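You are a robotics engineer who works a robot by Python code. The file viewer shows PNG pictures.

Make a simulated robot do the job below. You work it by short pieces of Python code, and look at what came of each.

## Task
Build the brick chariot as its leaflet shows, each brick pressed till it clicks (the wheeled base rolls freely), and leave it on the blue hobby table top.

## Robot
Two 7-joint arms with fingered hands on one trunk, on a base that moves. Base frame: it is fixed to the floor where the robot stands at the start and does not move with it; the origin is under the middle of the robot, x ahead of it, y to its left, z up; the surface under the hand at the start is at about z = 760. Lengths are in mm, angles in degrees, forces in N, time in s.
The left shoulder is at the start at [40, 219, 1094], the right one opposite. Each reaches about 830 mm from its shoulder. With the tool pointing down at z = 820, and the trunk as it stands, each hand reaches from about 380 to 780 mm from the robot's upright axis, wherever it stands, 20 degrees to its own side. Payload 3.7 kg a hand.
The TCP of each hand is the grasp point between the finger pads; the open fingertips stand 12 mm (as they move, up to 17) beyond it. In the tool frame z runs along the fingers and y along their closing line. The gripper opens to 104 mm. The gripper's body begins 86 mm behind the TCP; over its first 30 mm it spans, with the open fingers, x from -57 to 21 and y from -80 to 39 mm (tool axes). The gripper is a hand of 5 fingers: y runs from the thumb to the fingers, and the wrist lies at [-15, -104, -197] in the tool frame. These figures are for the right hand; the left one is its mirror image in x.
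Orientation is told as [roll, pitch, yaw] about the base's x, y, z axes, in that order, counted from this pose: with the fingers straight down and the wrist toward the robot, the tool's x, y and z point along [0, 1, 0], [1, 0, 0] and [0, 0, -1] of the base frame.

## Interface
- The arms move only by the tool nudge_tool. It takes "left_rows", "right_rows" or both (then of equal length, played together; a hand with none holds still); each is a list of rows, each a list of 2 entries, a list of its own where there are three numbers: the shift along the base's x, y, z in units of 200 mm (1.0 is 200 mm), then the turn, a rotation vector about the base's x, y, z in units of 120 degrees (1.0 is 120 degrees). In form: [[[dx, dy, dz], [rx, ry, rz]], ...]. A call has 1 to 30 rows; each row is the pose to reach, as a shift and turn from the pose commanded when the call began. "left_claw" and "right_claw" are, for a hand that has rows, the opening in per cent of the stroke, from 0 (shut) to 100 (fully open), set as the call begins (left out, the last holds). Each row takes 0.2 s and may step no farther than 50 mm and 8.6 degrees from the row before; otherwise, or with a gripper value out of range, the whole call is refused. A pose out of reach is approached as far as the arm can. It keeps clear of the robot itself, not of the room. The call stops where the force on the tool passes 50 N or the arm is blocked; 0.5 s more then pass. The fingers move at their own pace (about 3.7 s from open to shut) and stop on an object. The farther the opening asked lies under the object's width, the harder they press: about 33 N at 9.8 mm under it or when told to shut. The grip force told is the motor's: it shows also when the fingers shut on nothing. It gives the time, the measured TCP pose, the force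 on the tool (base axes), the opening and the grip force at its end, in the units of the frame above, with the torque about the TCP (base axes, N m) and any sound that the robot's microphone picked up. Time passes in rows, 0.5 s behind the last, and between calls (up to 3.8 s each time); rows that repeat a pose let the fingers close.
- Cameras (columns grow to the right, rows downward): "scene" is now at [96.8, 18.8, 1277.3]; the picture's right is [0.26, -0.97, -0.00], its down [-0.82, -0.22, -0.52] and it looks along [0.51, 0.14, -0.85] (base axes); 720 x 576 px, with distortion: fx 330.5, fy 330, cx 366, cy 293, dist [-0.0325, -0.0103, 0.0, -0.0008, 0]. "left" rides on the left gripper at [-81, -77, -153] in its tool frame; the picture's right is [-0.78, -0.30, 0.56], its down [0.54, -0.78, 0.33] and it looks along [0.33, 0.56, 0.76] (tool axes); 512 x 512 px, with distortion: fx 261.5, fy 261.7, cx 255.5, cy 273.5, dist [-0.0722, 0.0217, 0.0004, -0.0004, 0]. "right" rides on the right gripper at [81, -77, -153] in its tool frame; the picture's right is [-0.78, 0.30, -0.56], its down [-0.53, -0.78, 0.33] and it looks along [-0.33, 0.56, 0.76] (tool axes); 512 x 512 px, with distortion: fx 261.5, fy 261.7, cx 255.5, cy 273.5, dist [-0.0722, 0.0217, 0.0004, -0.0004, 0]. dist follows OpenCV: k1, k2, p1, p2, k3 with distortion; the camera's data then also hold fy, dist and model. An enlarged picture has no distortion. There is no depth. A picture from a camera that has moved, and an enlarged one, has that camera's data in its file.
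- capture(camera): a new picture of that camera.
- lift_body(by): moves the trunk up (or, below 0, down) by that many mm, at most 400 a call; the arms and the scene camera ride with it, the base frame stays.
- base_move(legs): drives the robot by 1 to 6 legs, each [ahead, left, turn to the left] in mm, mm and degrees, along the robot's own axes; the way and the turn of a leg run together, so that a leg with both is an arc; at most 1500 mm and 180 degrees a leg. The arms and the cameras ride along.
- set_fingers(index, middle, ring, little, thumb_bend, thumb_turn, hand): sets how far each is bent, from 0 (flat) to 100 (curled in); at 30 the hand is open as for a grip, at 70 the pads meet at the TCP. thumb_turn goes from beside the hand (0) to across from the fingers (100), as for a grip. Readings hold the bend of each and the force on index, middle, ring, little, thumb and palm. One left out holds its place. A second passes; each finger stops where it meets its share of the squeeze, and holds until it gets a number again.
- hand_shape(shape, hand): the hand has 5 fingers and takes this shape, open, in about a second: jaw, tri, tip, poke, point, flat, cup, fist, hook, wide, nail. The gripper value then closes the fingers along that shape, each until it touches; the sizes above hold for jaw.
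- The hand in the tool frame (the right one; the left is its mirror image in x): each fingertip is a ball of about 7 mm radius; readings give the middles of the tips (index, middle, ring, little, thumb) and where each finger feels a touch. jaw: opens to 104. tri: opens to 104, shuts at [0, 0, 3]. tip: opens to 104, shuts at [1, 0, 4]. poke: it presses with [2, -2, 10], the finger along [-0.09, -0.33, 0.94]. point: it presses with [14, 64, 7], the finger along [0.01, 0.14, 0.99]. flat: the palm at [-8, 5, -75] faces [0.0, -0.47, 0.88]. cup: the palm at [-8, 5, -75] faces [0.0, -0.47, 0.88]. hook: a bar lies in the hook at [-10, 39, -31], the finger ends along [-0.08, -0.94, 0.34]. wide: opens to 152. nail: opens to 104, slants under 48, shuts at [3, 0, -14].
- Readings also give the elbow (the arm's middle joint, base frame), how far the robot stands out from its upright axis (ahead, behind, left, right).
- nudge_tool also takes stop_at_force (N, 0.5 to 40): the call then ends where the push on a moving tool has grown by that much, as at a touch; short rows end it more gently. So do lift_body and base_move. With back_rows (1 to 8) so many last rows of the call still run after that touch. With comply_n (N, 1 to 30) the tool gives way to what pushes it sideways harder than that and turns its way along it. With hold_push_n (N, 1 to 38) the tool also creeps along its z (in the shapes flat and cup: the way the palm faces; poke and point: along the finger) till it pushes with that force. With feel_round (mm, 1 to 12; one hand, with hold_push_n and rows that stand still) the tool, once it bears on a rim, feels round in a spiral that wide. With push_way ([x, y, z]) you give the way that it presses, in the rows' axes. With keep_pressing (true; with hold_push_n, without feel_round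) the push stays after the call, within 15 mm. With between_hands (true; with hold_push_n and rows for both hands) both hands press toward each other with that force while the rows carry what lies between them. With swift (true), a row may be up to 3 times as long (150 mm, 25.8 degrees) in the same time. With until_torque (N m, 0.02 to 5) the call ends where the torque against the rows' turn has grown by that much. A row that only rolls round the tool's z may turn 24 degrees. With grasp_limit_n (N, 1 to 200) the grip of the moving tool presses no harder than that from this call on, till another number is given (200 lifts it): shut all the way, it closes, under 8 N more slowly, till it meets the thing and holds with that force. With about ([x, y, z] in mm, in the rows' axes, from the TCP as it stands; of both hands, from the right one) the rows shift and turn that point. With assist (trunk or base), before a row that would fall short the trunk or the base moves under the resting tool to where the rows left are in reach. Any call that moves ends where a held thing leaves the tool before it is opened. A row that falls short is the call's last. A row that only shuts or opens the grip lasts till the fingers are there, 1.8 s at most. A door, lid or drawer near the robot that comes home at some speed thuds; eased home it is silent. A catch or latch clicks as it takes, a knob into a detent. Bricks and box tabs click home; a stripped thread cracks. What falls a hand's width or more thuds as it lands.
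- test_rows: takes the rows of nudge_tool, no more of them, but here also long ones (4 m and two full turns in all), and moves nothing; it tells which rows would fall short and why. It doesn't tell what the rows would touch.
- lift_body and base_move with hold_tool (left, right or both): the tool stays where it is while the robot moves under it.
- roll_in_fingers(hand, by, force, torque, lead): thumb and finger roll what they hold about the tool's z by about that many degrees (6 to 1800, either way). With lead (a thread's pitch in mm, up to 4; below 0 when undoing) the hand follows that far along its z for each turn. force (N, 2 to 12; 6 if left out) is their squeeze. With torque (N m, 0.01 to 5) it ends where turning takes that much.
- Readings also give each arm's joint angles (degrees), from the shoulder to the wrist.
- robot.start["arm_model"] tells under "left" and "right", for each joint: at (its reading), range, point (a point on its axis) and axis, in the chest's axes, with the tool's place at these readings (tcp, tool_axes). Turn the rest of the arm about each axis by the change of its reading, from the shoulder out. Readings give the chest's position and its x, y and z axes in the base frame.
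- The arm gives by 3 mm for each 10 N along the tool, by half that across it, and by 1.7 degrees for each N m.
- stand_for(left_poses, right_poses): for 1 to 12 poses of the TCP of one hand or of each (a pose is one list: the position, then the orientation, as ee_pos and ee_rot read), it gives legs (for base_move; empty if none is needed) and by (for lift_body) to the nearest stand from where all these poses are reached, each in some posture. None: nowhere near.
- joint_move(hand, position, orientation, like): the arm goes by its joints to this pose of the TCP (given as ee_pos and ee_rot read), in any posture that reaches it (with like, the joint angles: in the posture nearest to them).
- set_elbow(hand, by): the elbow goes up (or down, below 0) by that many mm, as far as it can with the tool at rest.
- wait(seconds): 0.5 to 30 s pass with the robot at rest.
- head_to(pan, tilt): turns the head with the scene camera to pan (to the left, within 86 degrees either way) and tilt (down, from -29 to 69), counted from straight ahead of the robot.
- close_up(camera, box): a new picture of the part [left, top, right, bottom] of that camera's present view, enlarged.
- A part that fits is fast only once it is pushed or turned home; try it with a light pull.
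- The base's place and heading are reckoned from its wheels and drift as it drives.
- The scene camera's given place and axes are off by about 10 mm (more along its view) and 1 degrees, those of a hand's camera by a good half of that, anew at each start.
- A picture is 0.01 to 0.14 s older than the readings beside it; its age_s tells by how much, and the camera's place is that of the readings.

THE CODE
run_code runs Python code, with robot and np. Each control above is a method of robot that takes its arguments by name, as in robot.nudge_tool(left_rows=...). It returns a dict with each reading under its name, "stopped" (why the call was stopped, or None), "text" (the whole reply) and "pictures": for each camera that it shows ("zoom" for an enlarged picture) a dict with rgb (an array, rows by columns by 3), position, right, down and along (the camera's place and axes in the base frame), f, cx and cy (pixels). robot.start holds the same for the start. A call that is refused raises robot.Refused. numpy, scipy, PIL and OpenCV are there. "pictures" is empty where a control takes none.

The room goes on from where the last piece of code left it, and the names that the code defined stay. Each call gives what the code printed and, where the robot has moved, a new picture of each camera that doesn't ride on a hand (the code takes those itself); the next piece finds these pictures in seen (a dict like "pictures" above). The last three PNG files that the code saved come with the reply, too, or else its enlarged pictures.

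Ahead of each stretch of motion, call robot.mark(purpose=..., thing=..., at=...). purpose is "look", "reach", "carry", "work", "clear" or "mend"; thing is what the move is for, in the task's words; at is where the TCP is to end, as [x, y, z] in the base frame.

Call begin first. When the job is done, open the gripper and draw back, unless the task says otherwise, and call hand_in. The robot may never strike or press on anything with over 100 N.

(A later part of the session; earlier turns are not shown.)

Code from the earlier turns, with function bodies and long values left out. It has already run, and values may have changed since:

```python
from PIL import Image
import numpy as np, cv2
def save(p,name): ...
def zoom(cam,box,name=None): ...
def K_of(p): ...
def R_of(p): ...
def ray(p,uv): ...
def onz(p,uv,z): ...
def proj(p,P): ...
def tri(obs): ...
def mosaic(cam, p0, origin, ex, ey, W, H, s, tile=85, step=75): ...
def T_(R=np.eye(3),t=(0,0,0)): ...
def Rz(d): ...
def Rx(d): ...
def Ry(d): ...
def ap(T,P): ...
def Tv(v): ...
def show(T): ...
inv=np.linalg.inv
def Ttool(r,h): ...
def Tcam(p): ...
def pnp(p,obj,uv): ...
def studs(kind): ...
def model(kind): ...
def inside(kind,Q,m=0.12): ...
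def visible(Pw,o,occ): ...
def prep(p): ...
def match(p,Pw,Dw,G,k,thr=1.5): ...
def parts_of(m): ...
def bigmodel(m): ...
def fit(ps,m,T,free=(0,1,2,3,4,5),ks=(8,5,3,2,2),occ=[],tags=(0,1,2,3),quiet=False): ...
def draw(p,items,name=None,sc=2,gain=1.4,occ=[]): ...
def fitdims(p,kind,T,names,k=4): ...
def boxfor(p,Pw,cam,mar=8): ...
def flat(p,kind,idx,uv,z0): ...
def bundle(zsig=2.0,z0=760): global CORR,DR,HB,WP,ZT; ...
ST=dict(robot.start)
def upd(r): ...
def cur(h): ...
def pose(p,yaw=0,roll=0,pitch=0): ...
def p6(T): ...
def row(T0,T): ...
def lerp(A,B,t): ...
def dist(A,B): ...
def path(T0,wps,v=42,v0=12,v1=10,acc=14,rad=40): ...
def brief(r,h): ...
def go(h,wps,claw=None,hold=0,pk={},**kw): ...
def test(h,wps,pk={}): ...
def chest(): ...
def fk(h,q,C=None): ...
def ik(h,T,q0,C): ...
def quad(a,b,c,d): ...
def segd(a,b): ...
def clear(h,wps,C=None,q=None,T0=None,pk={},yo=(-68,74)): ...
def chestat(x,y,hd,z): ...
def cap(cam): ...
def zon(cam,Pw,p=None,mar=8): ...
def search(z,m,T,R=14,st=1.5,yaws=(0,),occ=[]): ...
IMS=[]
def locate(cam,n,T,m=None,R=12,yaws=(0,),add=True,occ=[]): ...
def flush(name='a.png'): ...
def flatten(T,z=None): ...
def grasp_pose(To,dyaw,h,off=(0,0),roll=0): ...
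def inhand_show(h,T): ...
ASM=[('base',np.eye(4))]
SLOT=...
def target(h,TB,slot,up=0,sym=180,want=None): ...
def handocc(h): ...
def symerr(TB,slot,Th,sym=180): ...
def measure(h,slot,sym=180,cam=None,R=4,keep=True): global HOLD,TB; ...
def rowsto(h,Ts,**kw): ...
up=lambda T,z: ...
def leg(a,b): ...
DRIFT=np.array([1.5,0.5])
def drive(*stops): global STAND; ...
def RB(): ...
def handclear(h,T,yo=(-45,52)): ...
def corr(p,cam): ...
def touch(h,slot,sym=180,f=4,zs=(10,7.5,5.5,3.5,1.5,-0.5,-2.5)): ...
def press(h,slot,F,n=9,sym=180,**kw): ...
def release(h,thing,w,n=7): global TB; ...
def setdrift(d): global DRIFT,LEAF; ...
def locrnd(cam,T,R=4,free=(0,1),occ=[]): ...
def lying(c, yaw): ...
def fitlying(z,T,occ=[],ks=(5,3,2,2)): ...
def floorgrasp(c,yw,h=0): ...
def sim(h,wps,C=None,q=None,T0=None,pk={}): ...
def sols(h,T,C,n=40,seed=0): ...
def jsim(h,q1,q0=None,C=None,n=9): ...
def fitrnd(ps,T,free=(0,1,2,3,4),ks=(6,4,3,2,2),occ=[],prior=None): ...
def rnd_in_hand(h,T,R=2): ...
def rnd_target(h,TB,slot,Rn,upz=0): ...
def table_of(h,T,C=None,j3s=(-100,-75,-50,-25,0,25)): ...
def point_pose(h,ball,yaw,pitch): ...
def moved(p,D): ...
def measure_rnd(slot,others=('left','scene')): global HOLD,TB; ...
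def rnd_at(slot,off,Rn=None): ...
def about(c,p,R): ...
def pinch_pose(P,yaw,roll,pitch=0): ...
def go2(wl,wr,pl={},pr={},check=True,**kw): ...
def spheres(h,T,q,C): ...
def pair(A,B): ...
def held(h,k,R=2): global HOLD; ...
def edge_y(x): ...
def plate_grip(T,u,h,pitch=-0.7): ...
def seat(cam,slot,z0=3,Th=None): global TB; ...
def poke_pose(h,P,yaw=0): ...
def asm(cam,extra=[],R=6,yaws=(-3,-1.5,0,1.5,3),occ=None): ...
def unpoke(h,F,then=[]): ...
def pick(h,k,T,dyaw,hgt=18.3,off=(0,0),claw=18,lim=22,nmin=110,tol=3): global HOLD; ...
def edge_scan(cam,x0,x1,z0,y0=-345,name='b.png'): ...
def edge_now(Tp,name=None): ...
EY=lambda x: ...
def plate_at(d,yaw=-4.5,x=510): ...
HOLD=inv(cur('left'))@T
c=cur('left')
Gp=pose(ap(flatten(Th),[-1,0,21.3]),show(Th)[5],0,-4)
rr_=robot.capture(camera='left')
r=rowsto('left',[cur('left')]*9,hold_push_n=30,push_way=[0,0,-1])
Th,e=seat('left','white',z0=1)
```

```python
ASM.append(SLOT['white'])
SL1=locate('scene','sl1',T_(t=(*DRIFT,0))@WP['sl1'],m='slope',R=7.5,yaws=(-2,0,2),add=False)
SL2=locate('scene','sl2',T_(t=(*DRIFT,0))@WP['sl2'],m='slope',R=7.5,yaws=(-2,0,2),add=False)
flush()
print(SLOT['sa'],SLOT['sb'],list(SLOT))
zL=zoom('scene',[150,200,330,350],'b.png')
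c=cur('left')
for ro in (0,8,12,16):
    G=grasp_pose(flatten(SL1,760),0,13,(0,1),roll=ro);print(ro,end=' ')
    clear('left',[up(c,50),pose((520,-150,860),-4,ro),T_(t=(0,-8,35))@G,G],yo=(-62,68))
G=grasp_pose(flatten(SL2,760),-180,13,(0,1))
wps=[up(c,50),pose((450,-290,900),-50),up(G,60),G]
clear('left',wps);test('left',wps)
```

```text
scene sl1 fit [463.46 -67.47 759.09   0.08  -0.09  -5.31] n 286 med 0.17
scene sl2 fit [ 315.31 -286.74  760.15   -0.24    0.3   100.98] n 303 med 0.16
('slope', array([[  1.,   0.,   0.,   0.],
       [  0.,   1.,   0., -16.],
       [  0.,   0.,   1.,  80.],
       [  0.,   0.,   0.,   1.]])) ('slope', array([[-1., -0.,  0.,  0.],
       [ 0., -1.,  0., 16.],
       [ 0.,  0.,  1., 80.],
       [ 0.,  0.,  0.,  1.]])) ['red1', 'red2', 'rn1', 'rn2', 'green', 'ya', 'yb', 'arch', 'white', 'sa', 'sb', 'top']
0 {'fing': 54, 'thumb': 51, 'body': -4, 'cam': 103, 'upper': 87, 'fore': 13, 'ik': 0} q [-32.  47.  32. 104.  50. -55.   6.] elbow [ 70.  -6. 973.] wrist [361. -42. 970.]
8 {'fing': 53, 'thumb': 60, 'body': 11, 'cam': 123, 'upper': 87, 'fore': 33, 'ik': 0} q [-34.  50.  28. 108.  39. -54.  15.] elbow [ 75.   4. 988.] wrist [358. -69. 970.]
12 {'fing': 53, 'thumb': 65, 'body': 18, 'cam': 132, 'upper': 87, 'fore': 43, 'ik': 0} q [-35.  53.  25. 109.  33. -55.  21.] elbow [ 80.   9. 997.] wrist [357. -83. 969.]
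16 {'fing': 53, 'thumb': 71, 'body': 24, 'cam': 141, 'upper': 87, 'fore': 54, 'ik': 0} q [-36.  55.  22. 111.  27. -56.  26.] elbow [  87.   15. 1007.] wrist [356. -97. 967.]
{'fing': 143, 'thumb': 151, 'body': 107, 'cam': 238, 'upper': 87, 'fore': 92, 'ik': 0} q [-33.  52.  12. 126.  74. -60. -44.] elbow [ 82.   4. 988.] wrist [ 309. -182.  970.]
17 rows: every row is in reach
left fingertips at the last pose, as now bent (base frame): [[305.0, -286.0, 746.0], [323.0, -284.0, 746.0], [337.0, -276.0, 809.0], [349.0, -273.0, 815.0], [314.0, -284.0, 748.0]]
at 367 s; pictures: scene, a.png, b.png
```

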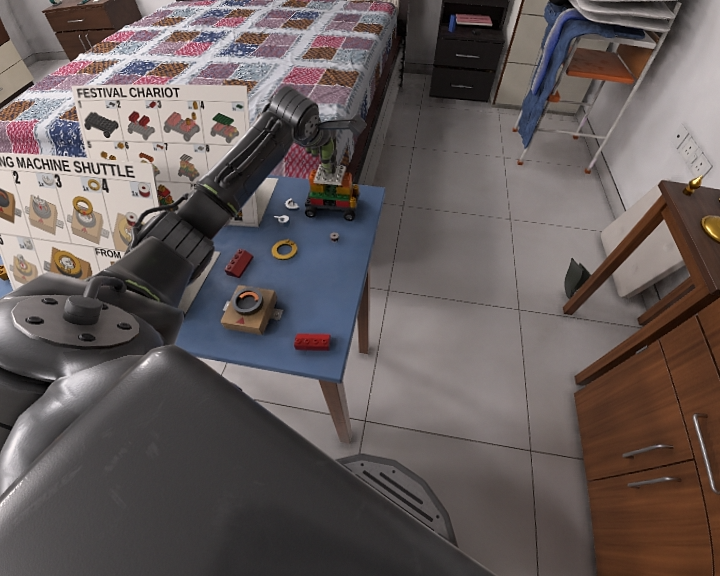

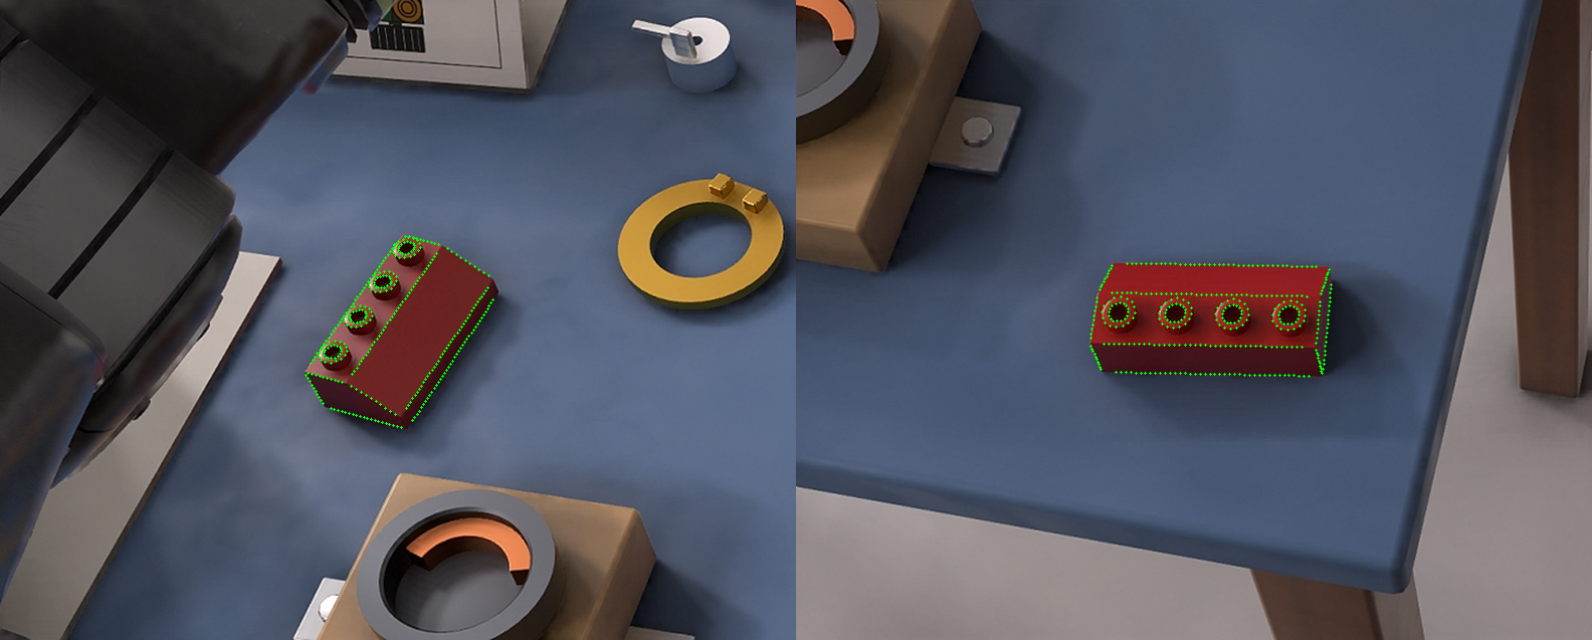

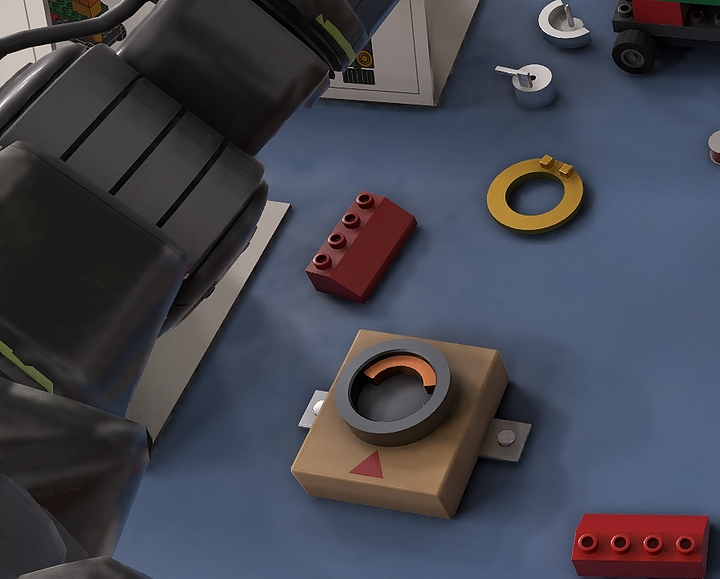

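```python
SL1=flatten(SL1,760);G=grasp_pose(SL1,0,13.9,(0,0),roll=13)
c=cur('left')
robot.mark(purpose='clear',thing='white 4x4 plate',at=(c[:3,3]+[0,0,25]).tolist())
r=rowsto('left',[T_(t=(-0.04*z,0,z))@c for z in (5,11,17,23,32,46)])
assert abs(ST['left_force'][2])<3 and cur('left')[2,3]>c[2,3]+15
TB=asm('left',R=5,yaws=(-1.5,0,1.5))
robot.mark(purpose='reach',thing='red slope brick',at=G[:3,3].tolist())
c=cur('left')
wps=[pose((620,-200,c[2,3]+12),0,4),pose((500,-115,850),-5,13),T_(t=(0,-6,34))@G]
pk=dict(v=30,v0=14,v1=6,acc=8,rad=40)
r=test('left',wps,pk);assert 'every row is in reach' in r['text'];clear('left',wps+[G],yo=(-62,68))
r=go('left',wps,claw=76,pk=pk,hold=1)
T=locate('left','sl1',SL1,m='slope',R=5,add=False,occ=handocc('left'));flush()
```

```text
t 368.5 stopped None pos [692.6, -219.6, 899.2] [-0.1, -3.6, 4.7] F [0.8, 0.5, 1.1] w 0.0 gf 11.2 elbow [311.0, -111.8, 1002.8]
    {"left joints allow a turn about the tool's z of": [80.0, -90.0]}
left asm fit [ 694.72 -220.38  783.12    0.15   -0.01    4.82] n 1372 med 0.28
13 rows: every row is in reach
left fingertips at the last pose, as now bent (base frame): [[465.0, -81.0, 800.0], [466.0, -64.0, 805.0], [458.0, -62.0, 872.0], [457.0, -52.0, 880.0], [461.0, -73.0, 805.0]]
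{'fing': 54, 'thumb': 67, 'body': 20, 'cam': 136, 'upper': 82, 'fore': 47, 'ik': 0} q [-34.  50.  27. 111.  31. -58.  18.] elbow [ 77.   2. 983.] wrist [357. -87. 970.]
t 371.7 stopped None pos [462.6, -72.9, 806.9] [12.9, -0.3, -5.4] F [-0.1, 0.8, -0.6] w 73.3 gf 0.1 elbow [82.7, 17.1, 1012.1]
    {"left joints allow a turn about the tool's z of": [140.0, -240.0]}
left sl1 fit [462.93 -67.14 759.44   0.19  -0.36  -5.58] n 280 med 0.33
at 372 s; pictures: scene, a.png
```

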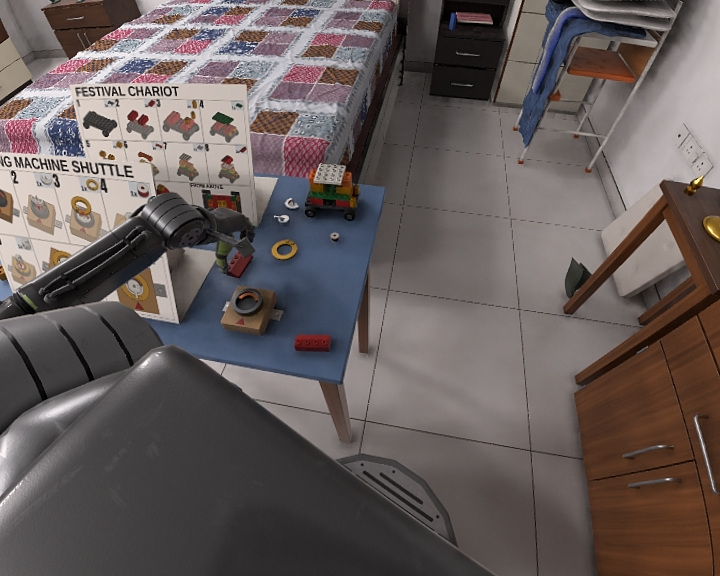

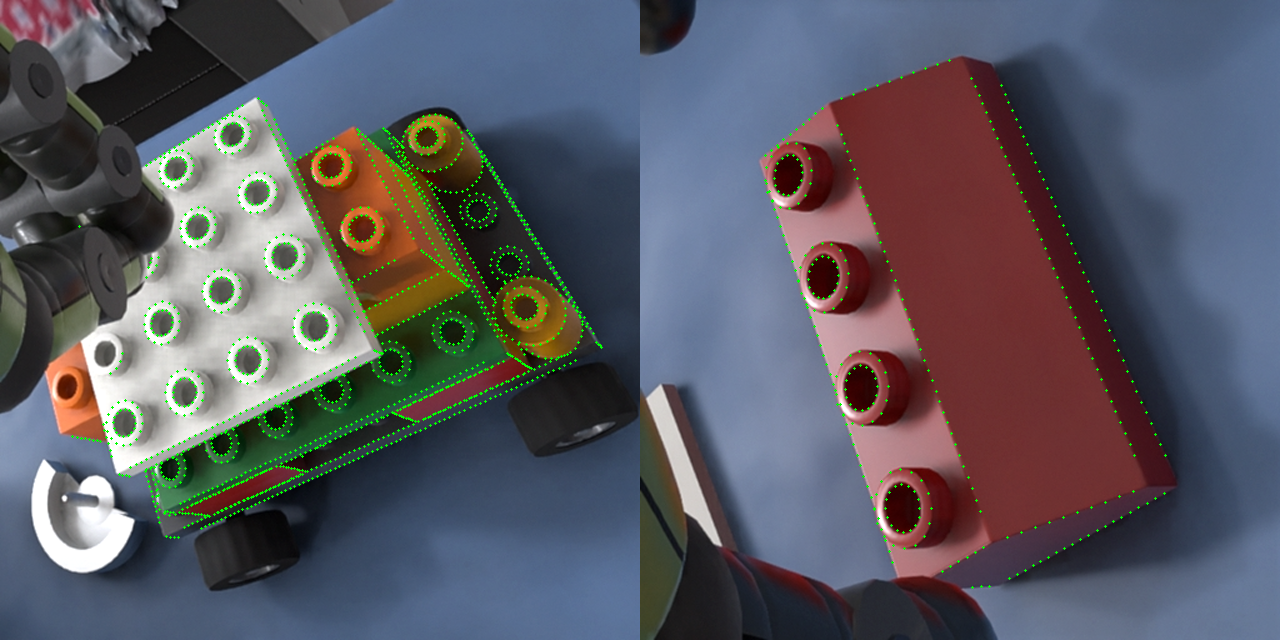

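```python
T_sl=T
z1=zoom('scene',[150,130,262,220]);z2=zoom('scene',[285,150,385,230])
Image.fromarray(np.hstack([cv2.resize(np.array(z1['rgb']),(900,720),interpolation=cv2.INTER_CUBIC),cv2.resize(np.array(z2['rgb']),(900,720),interpolation=cv2.INTER_CUBIC)])).save('b.png')
import os;print([f for f in os.listdir('.') if not f[0].isdigit()])
```

```text
['p1.png', 'p3.png', 'now.json', '.link', 'r.png', '.new', 'a.png', 'p2.png', 'leafL.png', '.mark', 'c.png', 'p.png', '.shown', 'printed.txt', 'pics', 'q.png', 'arch.png', 'b.png']
at 372 s; pictures: b.png
```

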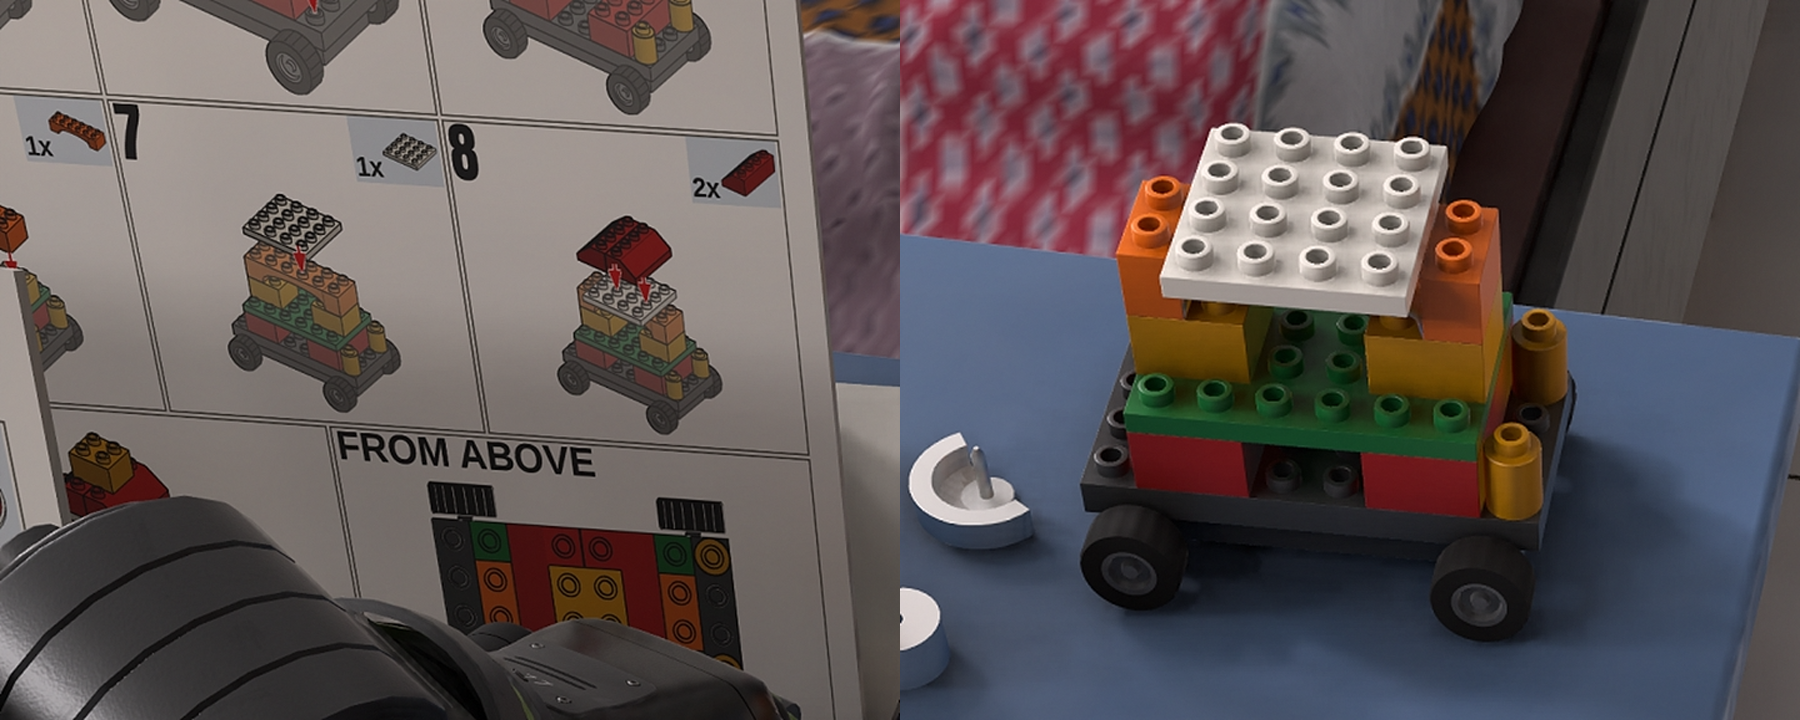

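```python
def pick2(h,k,T,dyaw,hgt,off,roll,claw,lim,via=(0,0,14),nmin=150):
    global HOLD
    G=grasp_pose(T,dyaw,hgt+0.6,off,roll)
    r=go(h,[T_(t=via)@G,G],pk=dict(v=14,v0=8,v1=4,acc=5,rad=6))
    T=locate(h,'part',T,m=k,R=3,add=False,occ=handocc(h));G=grasp_pose(T,dyaw,hgt,off,roll);e=G[:3,3]-cur(h)[:3,3];print('to go',e,ST[h+'_finger forces'])
    assert len(fit.M[0][2])>nmin and np.abs(e).max()<3
    r=go(h,[T_(t=e)@cur(h)] if np.abs(e).max()>0.9 else [],claw=claw,hold=3,grasp_limit_n=lim)
    HOLD=inv(cur(h))@T;held(h,k,R=3);print(ap(inv(HOLD),np.array(ST[h+'_fingertips']))[[0,1,4]].round(1))
pick2('left','slope',T_sl,0,14.0,(0,0),13,50,26,via=(0,-2,14));flush()
```

```text
t 372.9 stopped None pos [461.3, -68.0, 772.9] [12.9, -0.3, -5.4] F [-0.3, -0.5, 1.4] w 73.3 gf 0.0 elbow [80.3, 14.4, 1006.5]
    {'left_touch': [[-13.3, 49.2, 10.8], None, None, None, None], "left joints allow a turn about the tool's z of": [110.0, -230.0]}
left part fit [462.92 -67.93 759.26   0.01  -0.15  -5.41] n 275 med 0.46
to go [1.62 0.07 0.36] [0.7, 0.0, 0.0, 0.0, 0.0, 0.0]
t 374.1 stopped None pos [464.6, -67.7, 775.1] [13.0, 0.0, -5.4] F [0.9, 0.5, 2.4] w 53.4 gf 21.5 elbow [82.9, 14.5, 1006.4]
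    {'left_mean force': [0.3, 0.23, 1.49], 'left_touch': [[-8.9, 32.9, 5.2], [8.5, 33.1, 3.9], None, None, [0.0, -30.8, 3.2]], 'right_mean force': [-0.07, -0.25, 0.01], "left joints allow a turn about the tool's z of": [110.0, -230.0]}
left held fit [465.91 -68.4  760.74   0.63  -0.14  -6.05] n 244 med 0.35
   in tool [  1.37  -3.79 -13.87 -12.37  -0.28  -0.6 ] [15.5, 11.8, 0.0, 0.0, 25.1, 0.1]
[[ 35.4  -6.6   8.8]
 [ 36.   10.6  11.7]
 [-37.4   1.   11.4]]
at 374 s; pictures: scene, a.png
```

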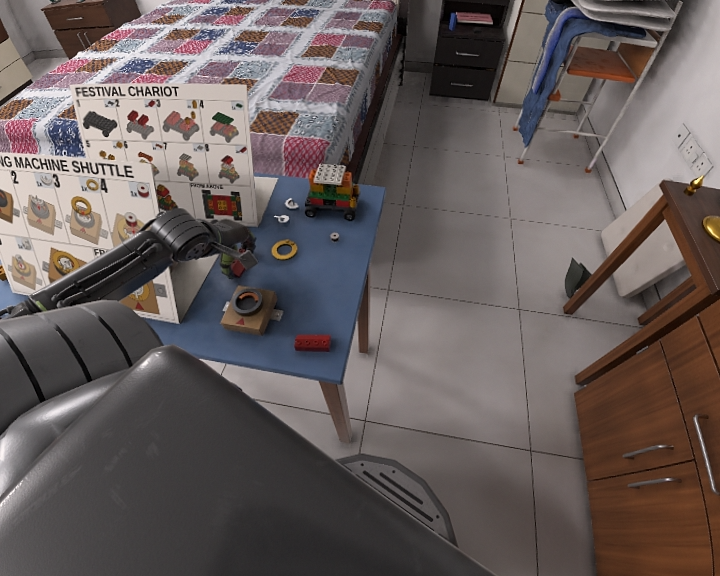

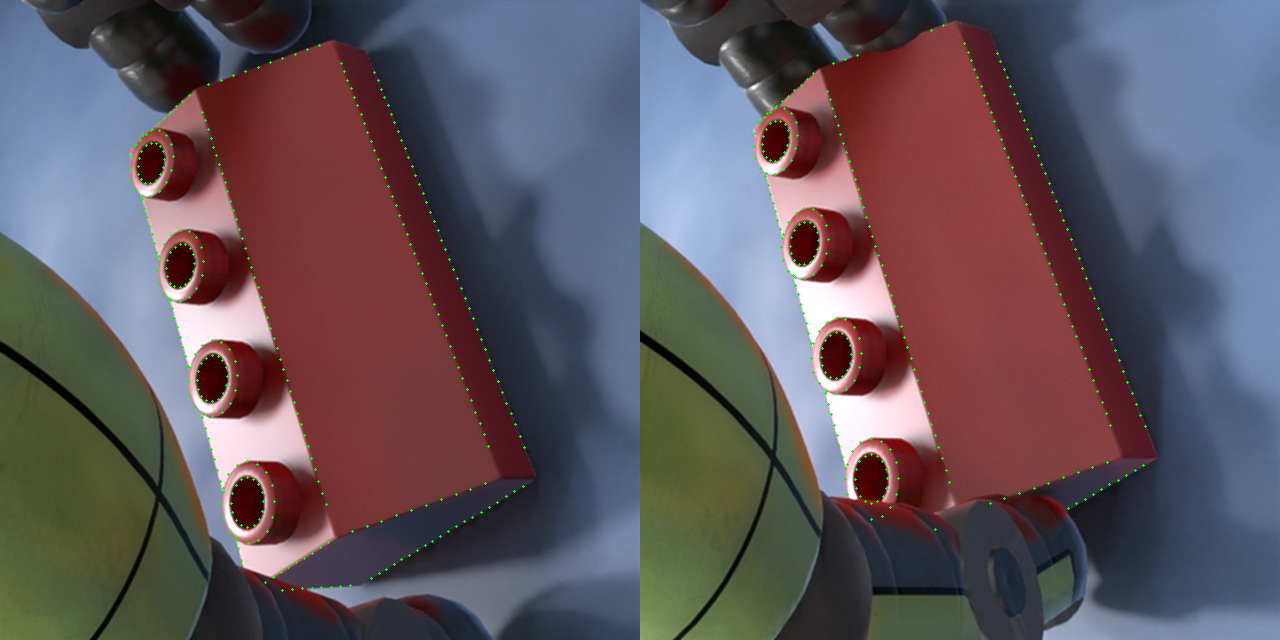

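```python
TB=asm('scene',R=4,yaws=(0,));IMS.clear()
c=cur('left');G=target('left',TB,'sa',sym=360);print(p6(G))
wps=[T_(t=(0,-7,36))@c,pose((505,-130,865),-4,13),T_(t=(-70,15,32))@G,up(G,30),up(G,13)]
pk=dict(v=38,v0=9,v1=6,acc=10,rad=35)
r=test('left',wps,pk);assert 'every row is in reach' in r['text'];clear('left',wps,yo=(-62,68))
robot.mark(purpose='carry',thing='red slope brick',at=G[:3,3].tolist())
r=go('left',wps,pk=pk)
Tb,Th=measure('left','sa',sym=360,R=5);flush()
```

```text
scene asm fit [ 694.72 -220.69  782.86   -0.01   -0.02    4.85] n 1824 med 0.24
[694.6547479248444, -236.01837581492467, 877.2206548947444, 12.366886789203372, 0.12679615994614565, 5.495743086952436]
13 rows: every row is in reach
left fingertips at the last pose, as now bent (base frame): [[732.0, -240.0, 883.0], [731.0, -222.0, 887.0], [687.0, -225.0, 954.0], [686.0, -216.0, 962.0], [659.0, -238.0, 886.0]]
{'fing': 57, 'thumb': 65, 'body': 19, 'cam': 136, 'upper': 83, 'fore': 51, 'ik': 0} q [ 49.  38. -25.  71.  18. -82.  26.] elbow [ 337. -157. 1005.] wrist [ 594. -273. 1086.]
t 377.2 stopped None pos [694.7, -235.2, 889.0] [12.4, 0.3, 5.3] F [0.0, 0.3, -0.8] w 55.5 gf 17.9 elbow [336.9, -152.4, 1011.1]
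    {'left_touch': [[-7.9, 32.5, 3.1], [9.4, 32.3, 3.8], None, None, [-1.4, -31.1, 2.7]], "left joints allow a turn about the tool's z of": [70.0, -70.0]}
left held fit [ 695.86 -235.71  874.31   -0.51    0.11    5.41] n 242 med 0.38
left asm fit [ 693.94 -219.99  782.17    0.08   -0.07    4.82] n 1062 med 0.35
  brick vs slot [ 0.71  0.31 12.16 -0.59  0.18  0.59]  in tool [  1.18  -3.75 -14.21 -12.91  -0.17   0.15]
at 377 s; pictures: scene, a.png
```

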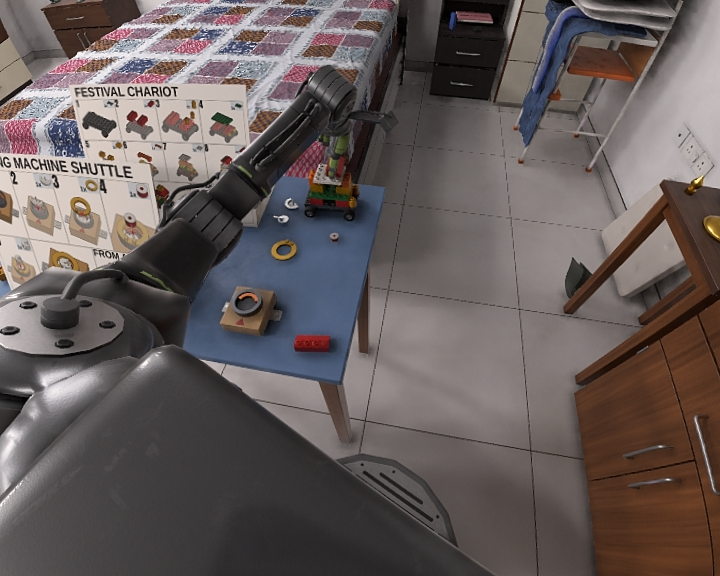

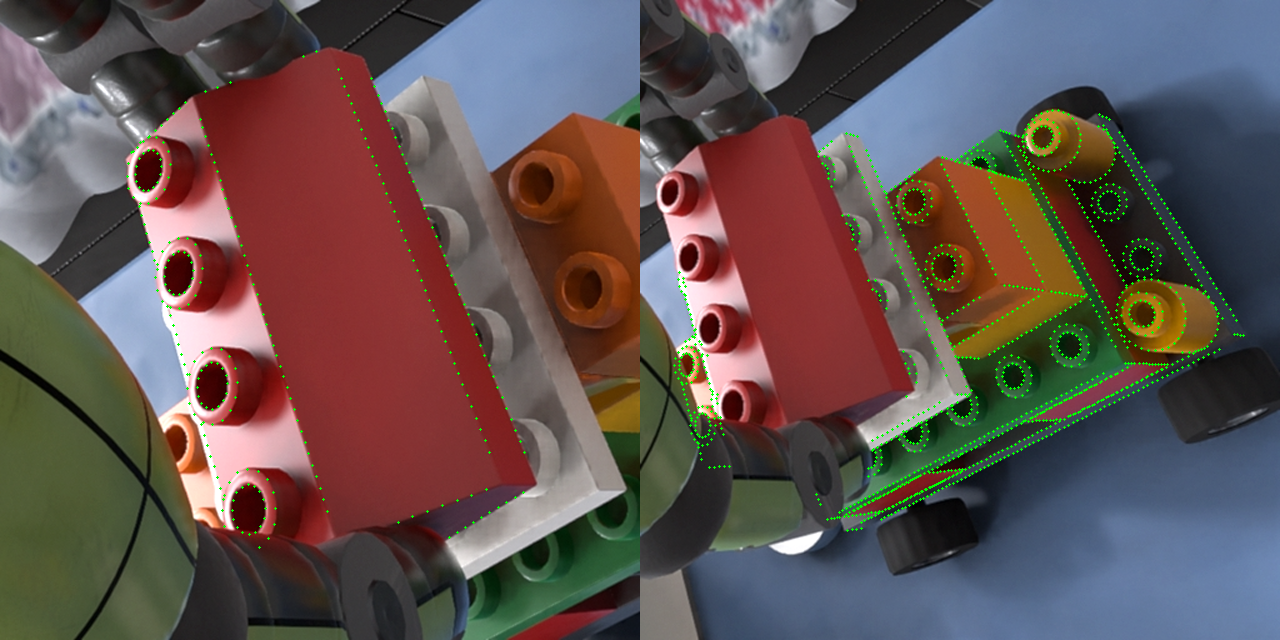

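```python
e=touch('left','sa',sym=360,zs=(9.5,7,5,3.5,2,0.5,-1),f=3.5);print(e);flush()
```

```text
t 379.2 stopped stopped in row 7 (left hand): the force on the tool changed by as much as was asked; the commanded pose now lies on the row's line, as far along as the tool got pos [695.1, -237.3, 879.9] [13.0, -0.2, 4.8] F [0.6, -0.1, 1.0] w 55.7 gf 18.8 elbow [333.1, -145.7, 1006.6]
    {'left_touch': [[-9.1, 31.8, 3.9], [8.8, 32.5, 4.5], None, None, [-0.5, -30.6, 2.8]], "left joints allow a turn about the tool's z of": [70.0, -70.0], 'stopped in row 7 (left hand)': "the force on the tool changed by as much as was asked; the commanded pose now lies on the row's line, as far along as the tool got"}
left held fit [ 696.07 -237.62  865.67    0.18   -0.2     4.49] n 247 med 0.38
left asm fit [ 695.17 -220.79  781.98    0.11    0.01    4.81] n 1001 med 0.36
  brick vs slot [-0.54 -0.69  3.73  0.07 -0.21 -0.33]  in tool [  0.89  -3.59 -13.77 -12.82  -0.07  -0.31]
[-0.54 -0.69  3.73  0.07 -0.21 -0.33]
at 379 s; pictures: scene, a.png
```

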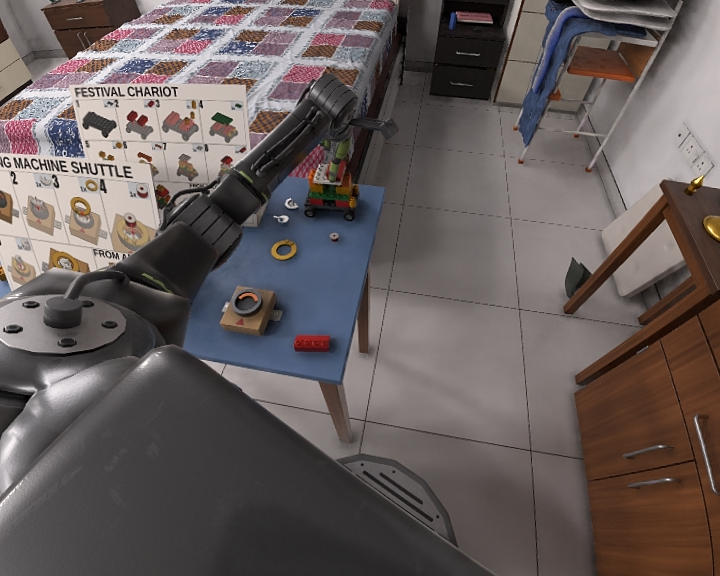

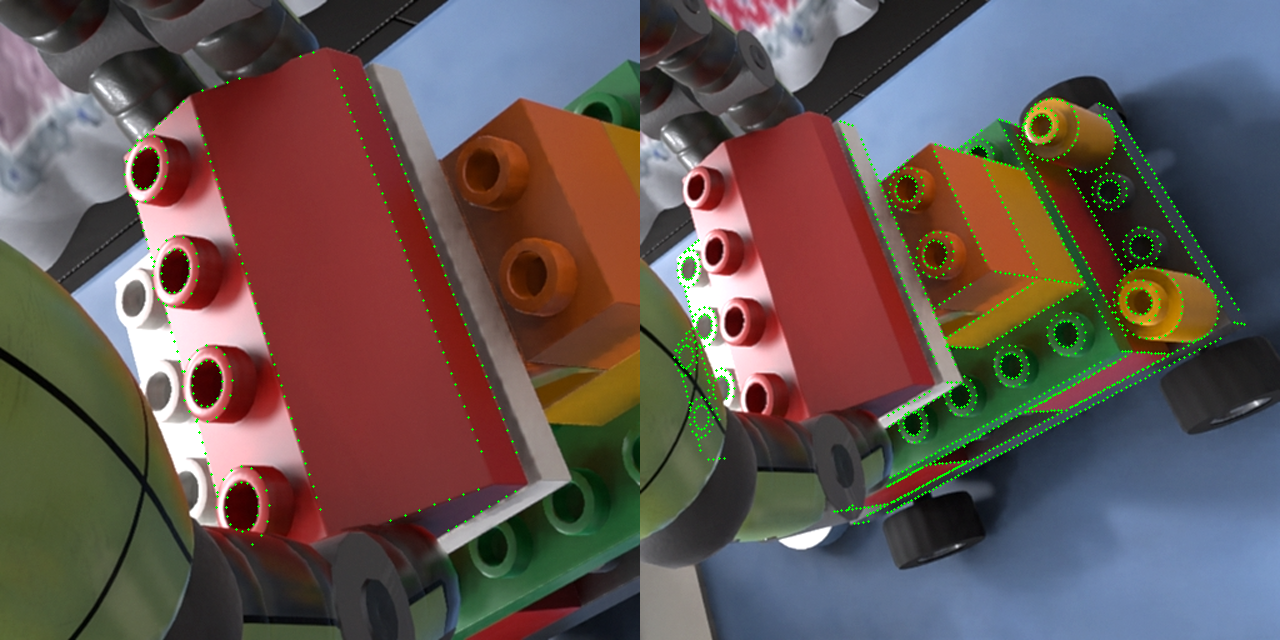

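```python
G=target('left',TB,'sa',sym=360)
robot.mark(purpose='work',thing='red slope brick',at=G[:3,3].tolist())
r=rowsto('left',[up(G,3.7)]*4,hold_push_n=6,push_way=[0,0,-1],left_claw=43/1.04)
Tb,Th=measure('left','sa',sym=360,R=3);e=show(symerr(Tb,'sa',Th,360))
if e[2]<3.4 and abs(e[0])<0.5 and abs(e[1])<0.5 and abs(e[5])<0.6:
    IMS.clear();r,e=press('left','sa',30,n=8,sym=360,push_way=[0,0,-1]);print(e,r.get('heard'))
flush()
```

```text
t 380.3 stopped None pos [694.4, -236.9, 880.7] [12.9, 0.1, 5.3] F [-0.9, -0.1, 4.5] w 53.2 gf 26.1 elbow [335.3, -153.7, 1008.6]
    {'left_mean force': [0.52, 0.11, 4.27], 'left_touch': [[-8.3, 31.5, 3.5], [8.7, 32.3, 4.1], None, None, [-0.1, -31.9, 3.6]], 'right_mean force': [-0.12, 0.18, -0.09], "left joints allow a turn about the tool's z of": [70.0, -70.0]}
left held fit [ 695.11 -237.19  866.81    0.03   -0.17    4.83] n 241 med 0.42
left asm fit [ 694.21 -220.25  783.16    0.08    0.09    4.83] n 1018 med 0.38
  brick vs slot [-0.65 -0.84  3.68 -0.05 -0.26  0.01]  in tool [  0.71  -3.44 -13.46 -12.87  -0.37  -0.39]
at 380 s; pictures: scene, a.png
```

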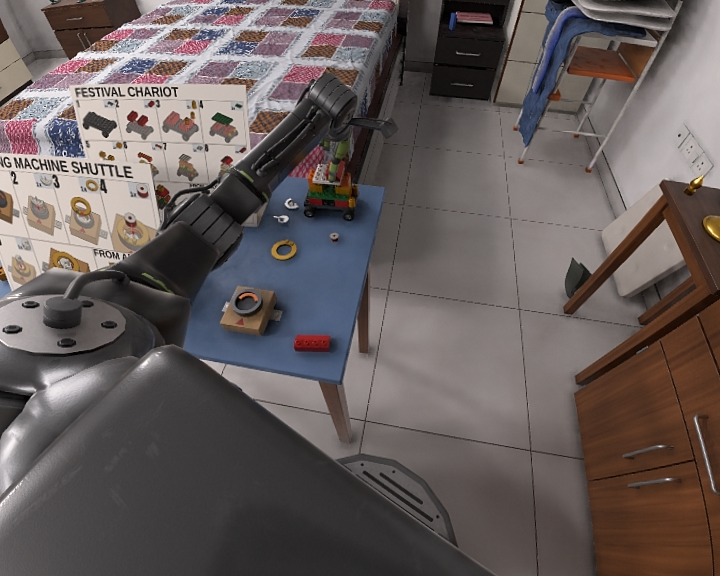

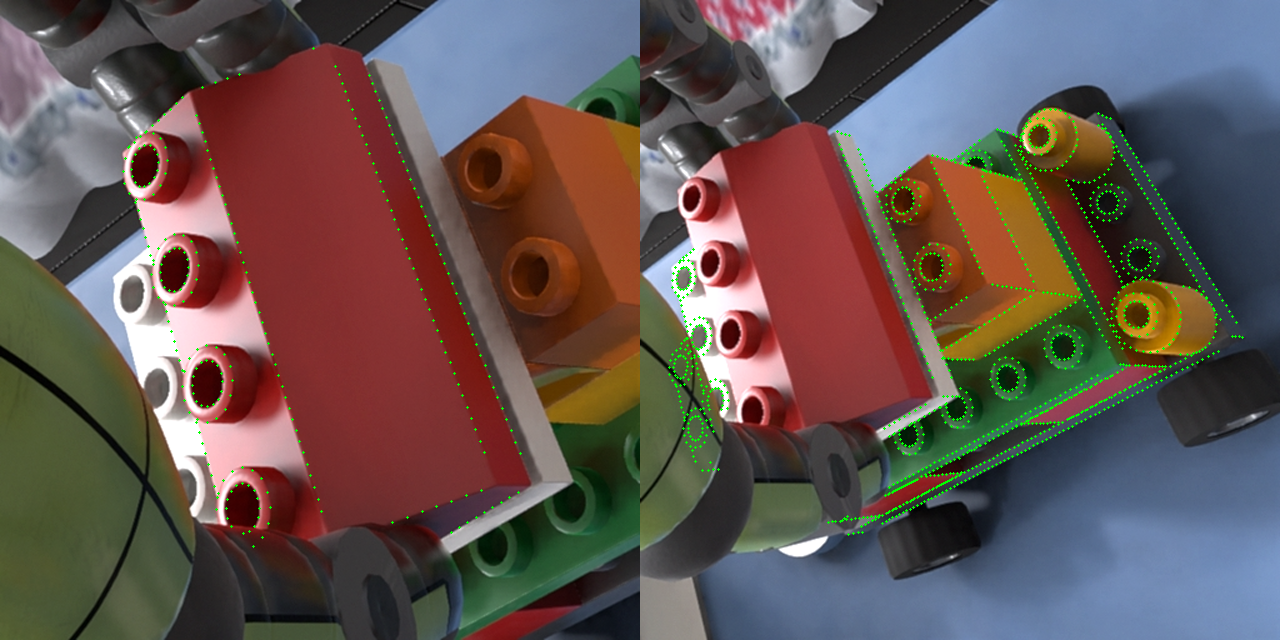

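```python
Tb_,Th_=measure('left','sa',sym=360,cam='scene',R=4,keep=False);IMS.clear()
z=zon('scene',ap(TB,np.array([[-32,-40,70],[32,40,105],[-32,40,70],[32,-40,105.]])),mar=2);save(z,'b.png')
z=zon('left',ap(TB,np.array([[-36,-36,70],[-20,-5,90],[-36,-5,70],[-20,-36,90.]])),mar=4);Image.fromarray(cv2.resize(draw(z,[('slope',Th),('white',TB@SLOT['white'][1])],sc=1.8,gain=1.1),(900,900))).save('a.png')
```

```text
scene held fit [ 712.47 -235.48  856.48    0.42   -3.75    4.64] n 48 med 0.38
scene asm fit [ 694.38 -219.08  782.94    0.01   -0.      4.86] n 1524 med 0.30
  brick vs slot [16.64 -1.85 -6.45  0.4  -3.74 -0.22]  in tool [ 18.17  -5.65 -23.52 -12.51  -3.9    0.22]
at 380 s; pictures: b.png, a.png
```

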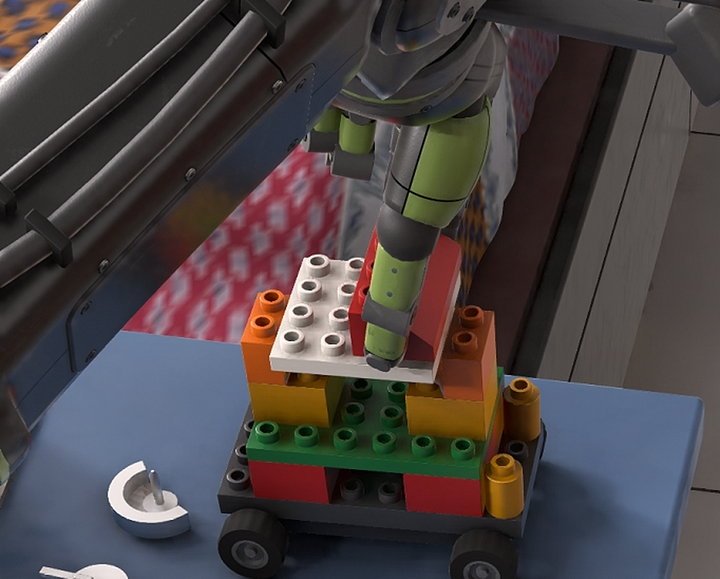

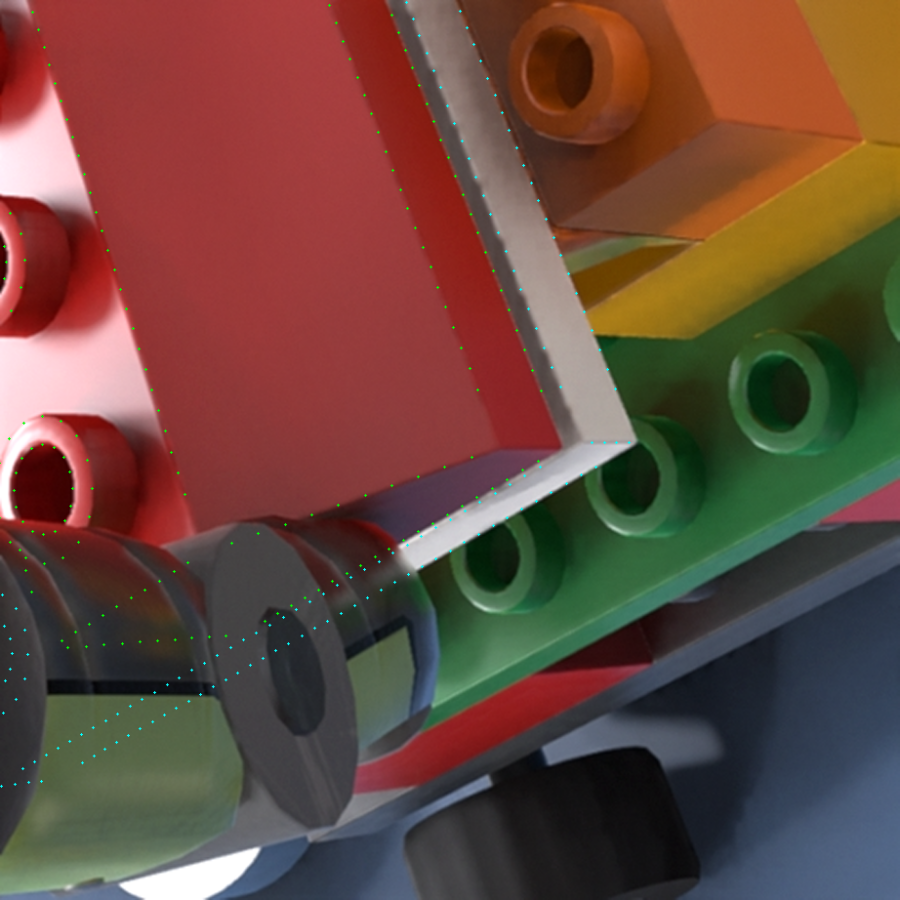

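```python
c=cur('left')
r=rowsto('left',[T_(t=(1.0,0.5,0))@c]*5,hold_push_n=14,push_way=[0,0,-1])
Tb,Th=measure('left','sa',sym=360,R=3);e=show(symerr(Tb,'sa',Th,360))
if e[2]<3.3 and abs(e[0])<0.7 and abs(e[1])<0.9 and abs(e[5])<0.6:
    IMS.clear();r,e=press('left','sa',30,n=7,sym=360,push_way=[0,0,-1]);print(e,r.get('heard'))
flush()
```

```text
t 381.6 stopped None pos [695.3, -236.7, 879.7] [12.8, -0.2, 5.4] F [-2.1, -0.2, 14.2] w 52.9 gf 26.2 elbow [337.4, -150.8, 1005.4]
    {'left_mean force': [-2.76, -0.16, 12.27], 'left_touch': [[-6.9, 30.8, 3.9], [9.4, 32.1, 3.7], None, None, [0.3, -33.1, 3.2]], 'right_mean force': [0.36, -0.3, 0.11], "left joints allow a turn about the tool's z of": [70.0, -70.0]}
left held fit [ 695.5  -236.59  866.52    0.45   -0.41    4.8 ] n 247 med 0.40
left asm fit [ 694.68 -219.74  782.91    0.04   -0.01    4.82] n 1010 med 0.35
  brick vs slot [-0.58 -0.79  3.62  0.41 -0.4  -0.02]  in tool [  0.16  -2.83 -12.87 -12.35  -0.34  -0.54]
at 382 s; pictures: scene, a.png
```

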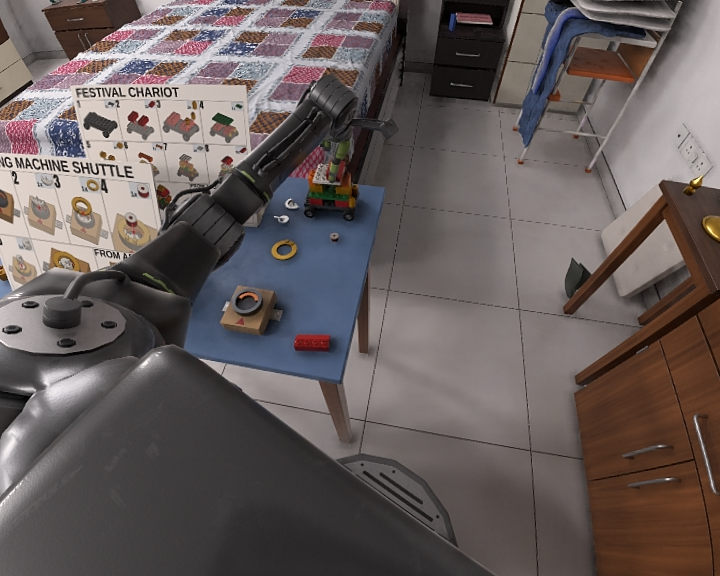

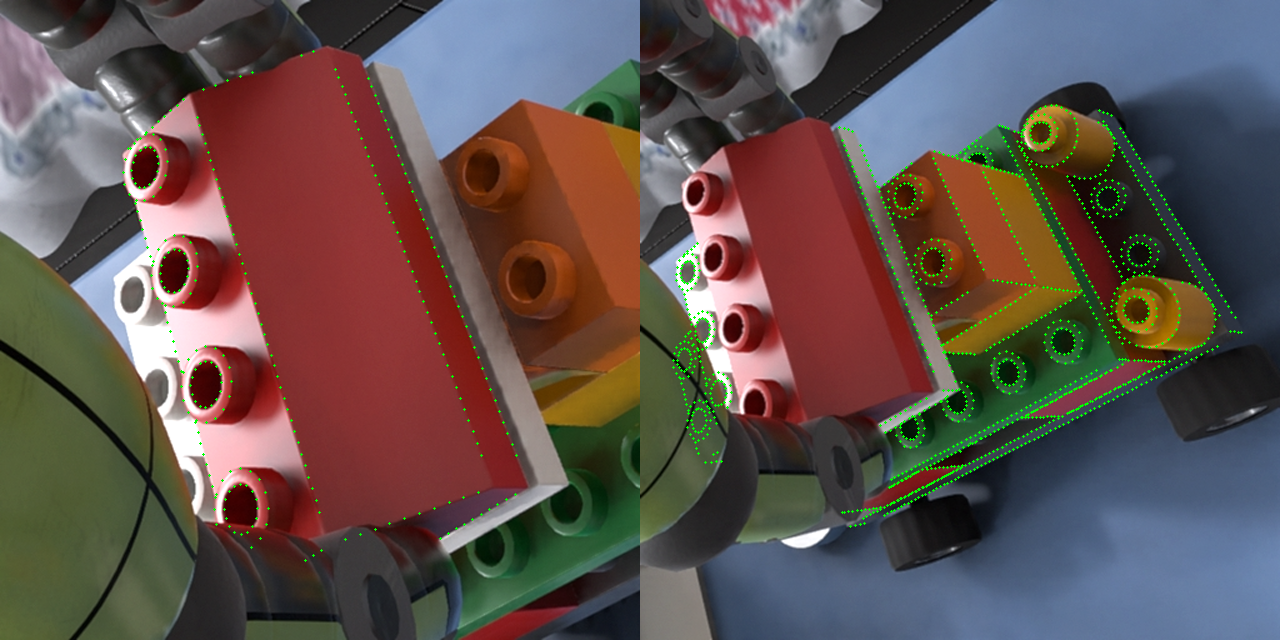

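```python
r,e=press('left','sa',30,n=7,sym=360,push_way=[0,0,-1]);print(e,r.get('heard'));flush()
```

```text
t 383.4 stopped None pos [696.6, -238.4, 876.2] [12.7, -0.9, 5.6] F [-3.1, -0.5, 28.3] w 53.1 gf 26.2 elbow [334.8, -152.1, 1002.9]
    {'left_mean force': [-2.83, -0.23, 25.32], 'left_touch': [[-6.7, 31.5, 3.5], [9.8, 31.6, 2.8], None, None, [1.7, -33.5, 3.1]], 'right_mean force': [-0.16, -0.1, -0.06], "left joints allow a turn about the tool's z of": [70.0, -70.0]}
[12.8, 11.7, 0.0, 0.1, 27.6, 0.0]
left held fit [ 696.08 -237.81  865.26    0.41   -0.45    4.73] n 249 med 0.45
left asm fit [ 695.35 -220.83  781.62    0.08   -0.07    4.87] n 991 med 0.37
  brick vs slot [-0.62 -0.86  3.67  0.33 -0.38 -0.15]  in tool [ -0.63  -1.78 -10.8  -12.3    0.25  -0.95]
[-0.62 -0.86  3.67  0.33 -0.38 -0.15] None
at 383 s; pictures: scene, a.png
```

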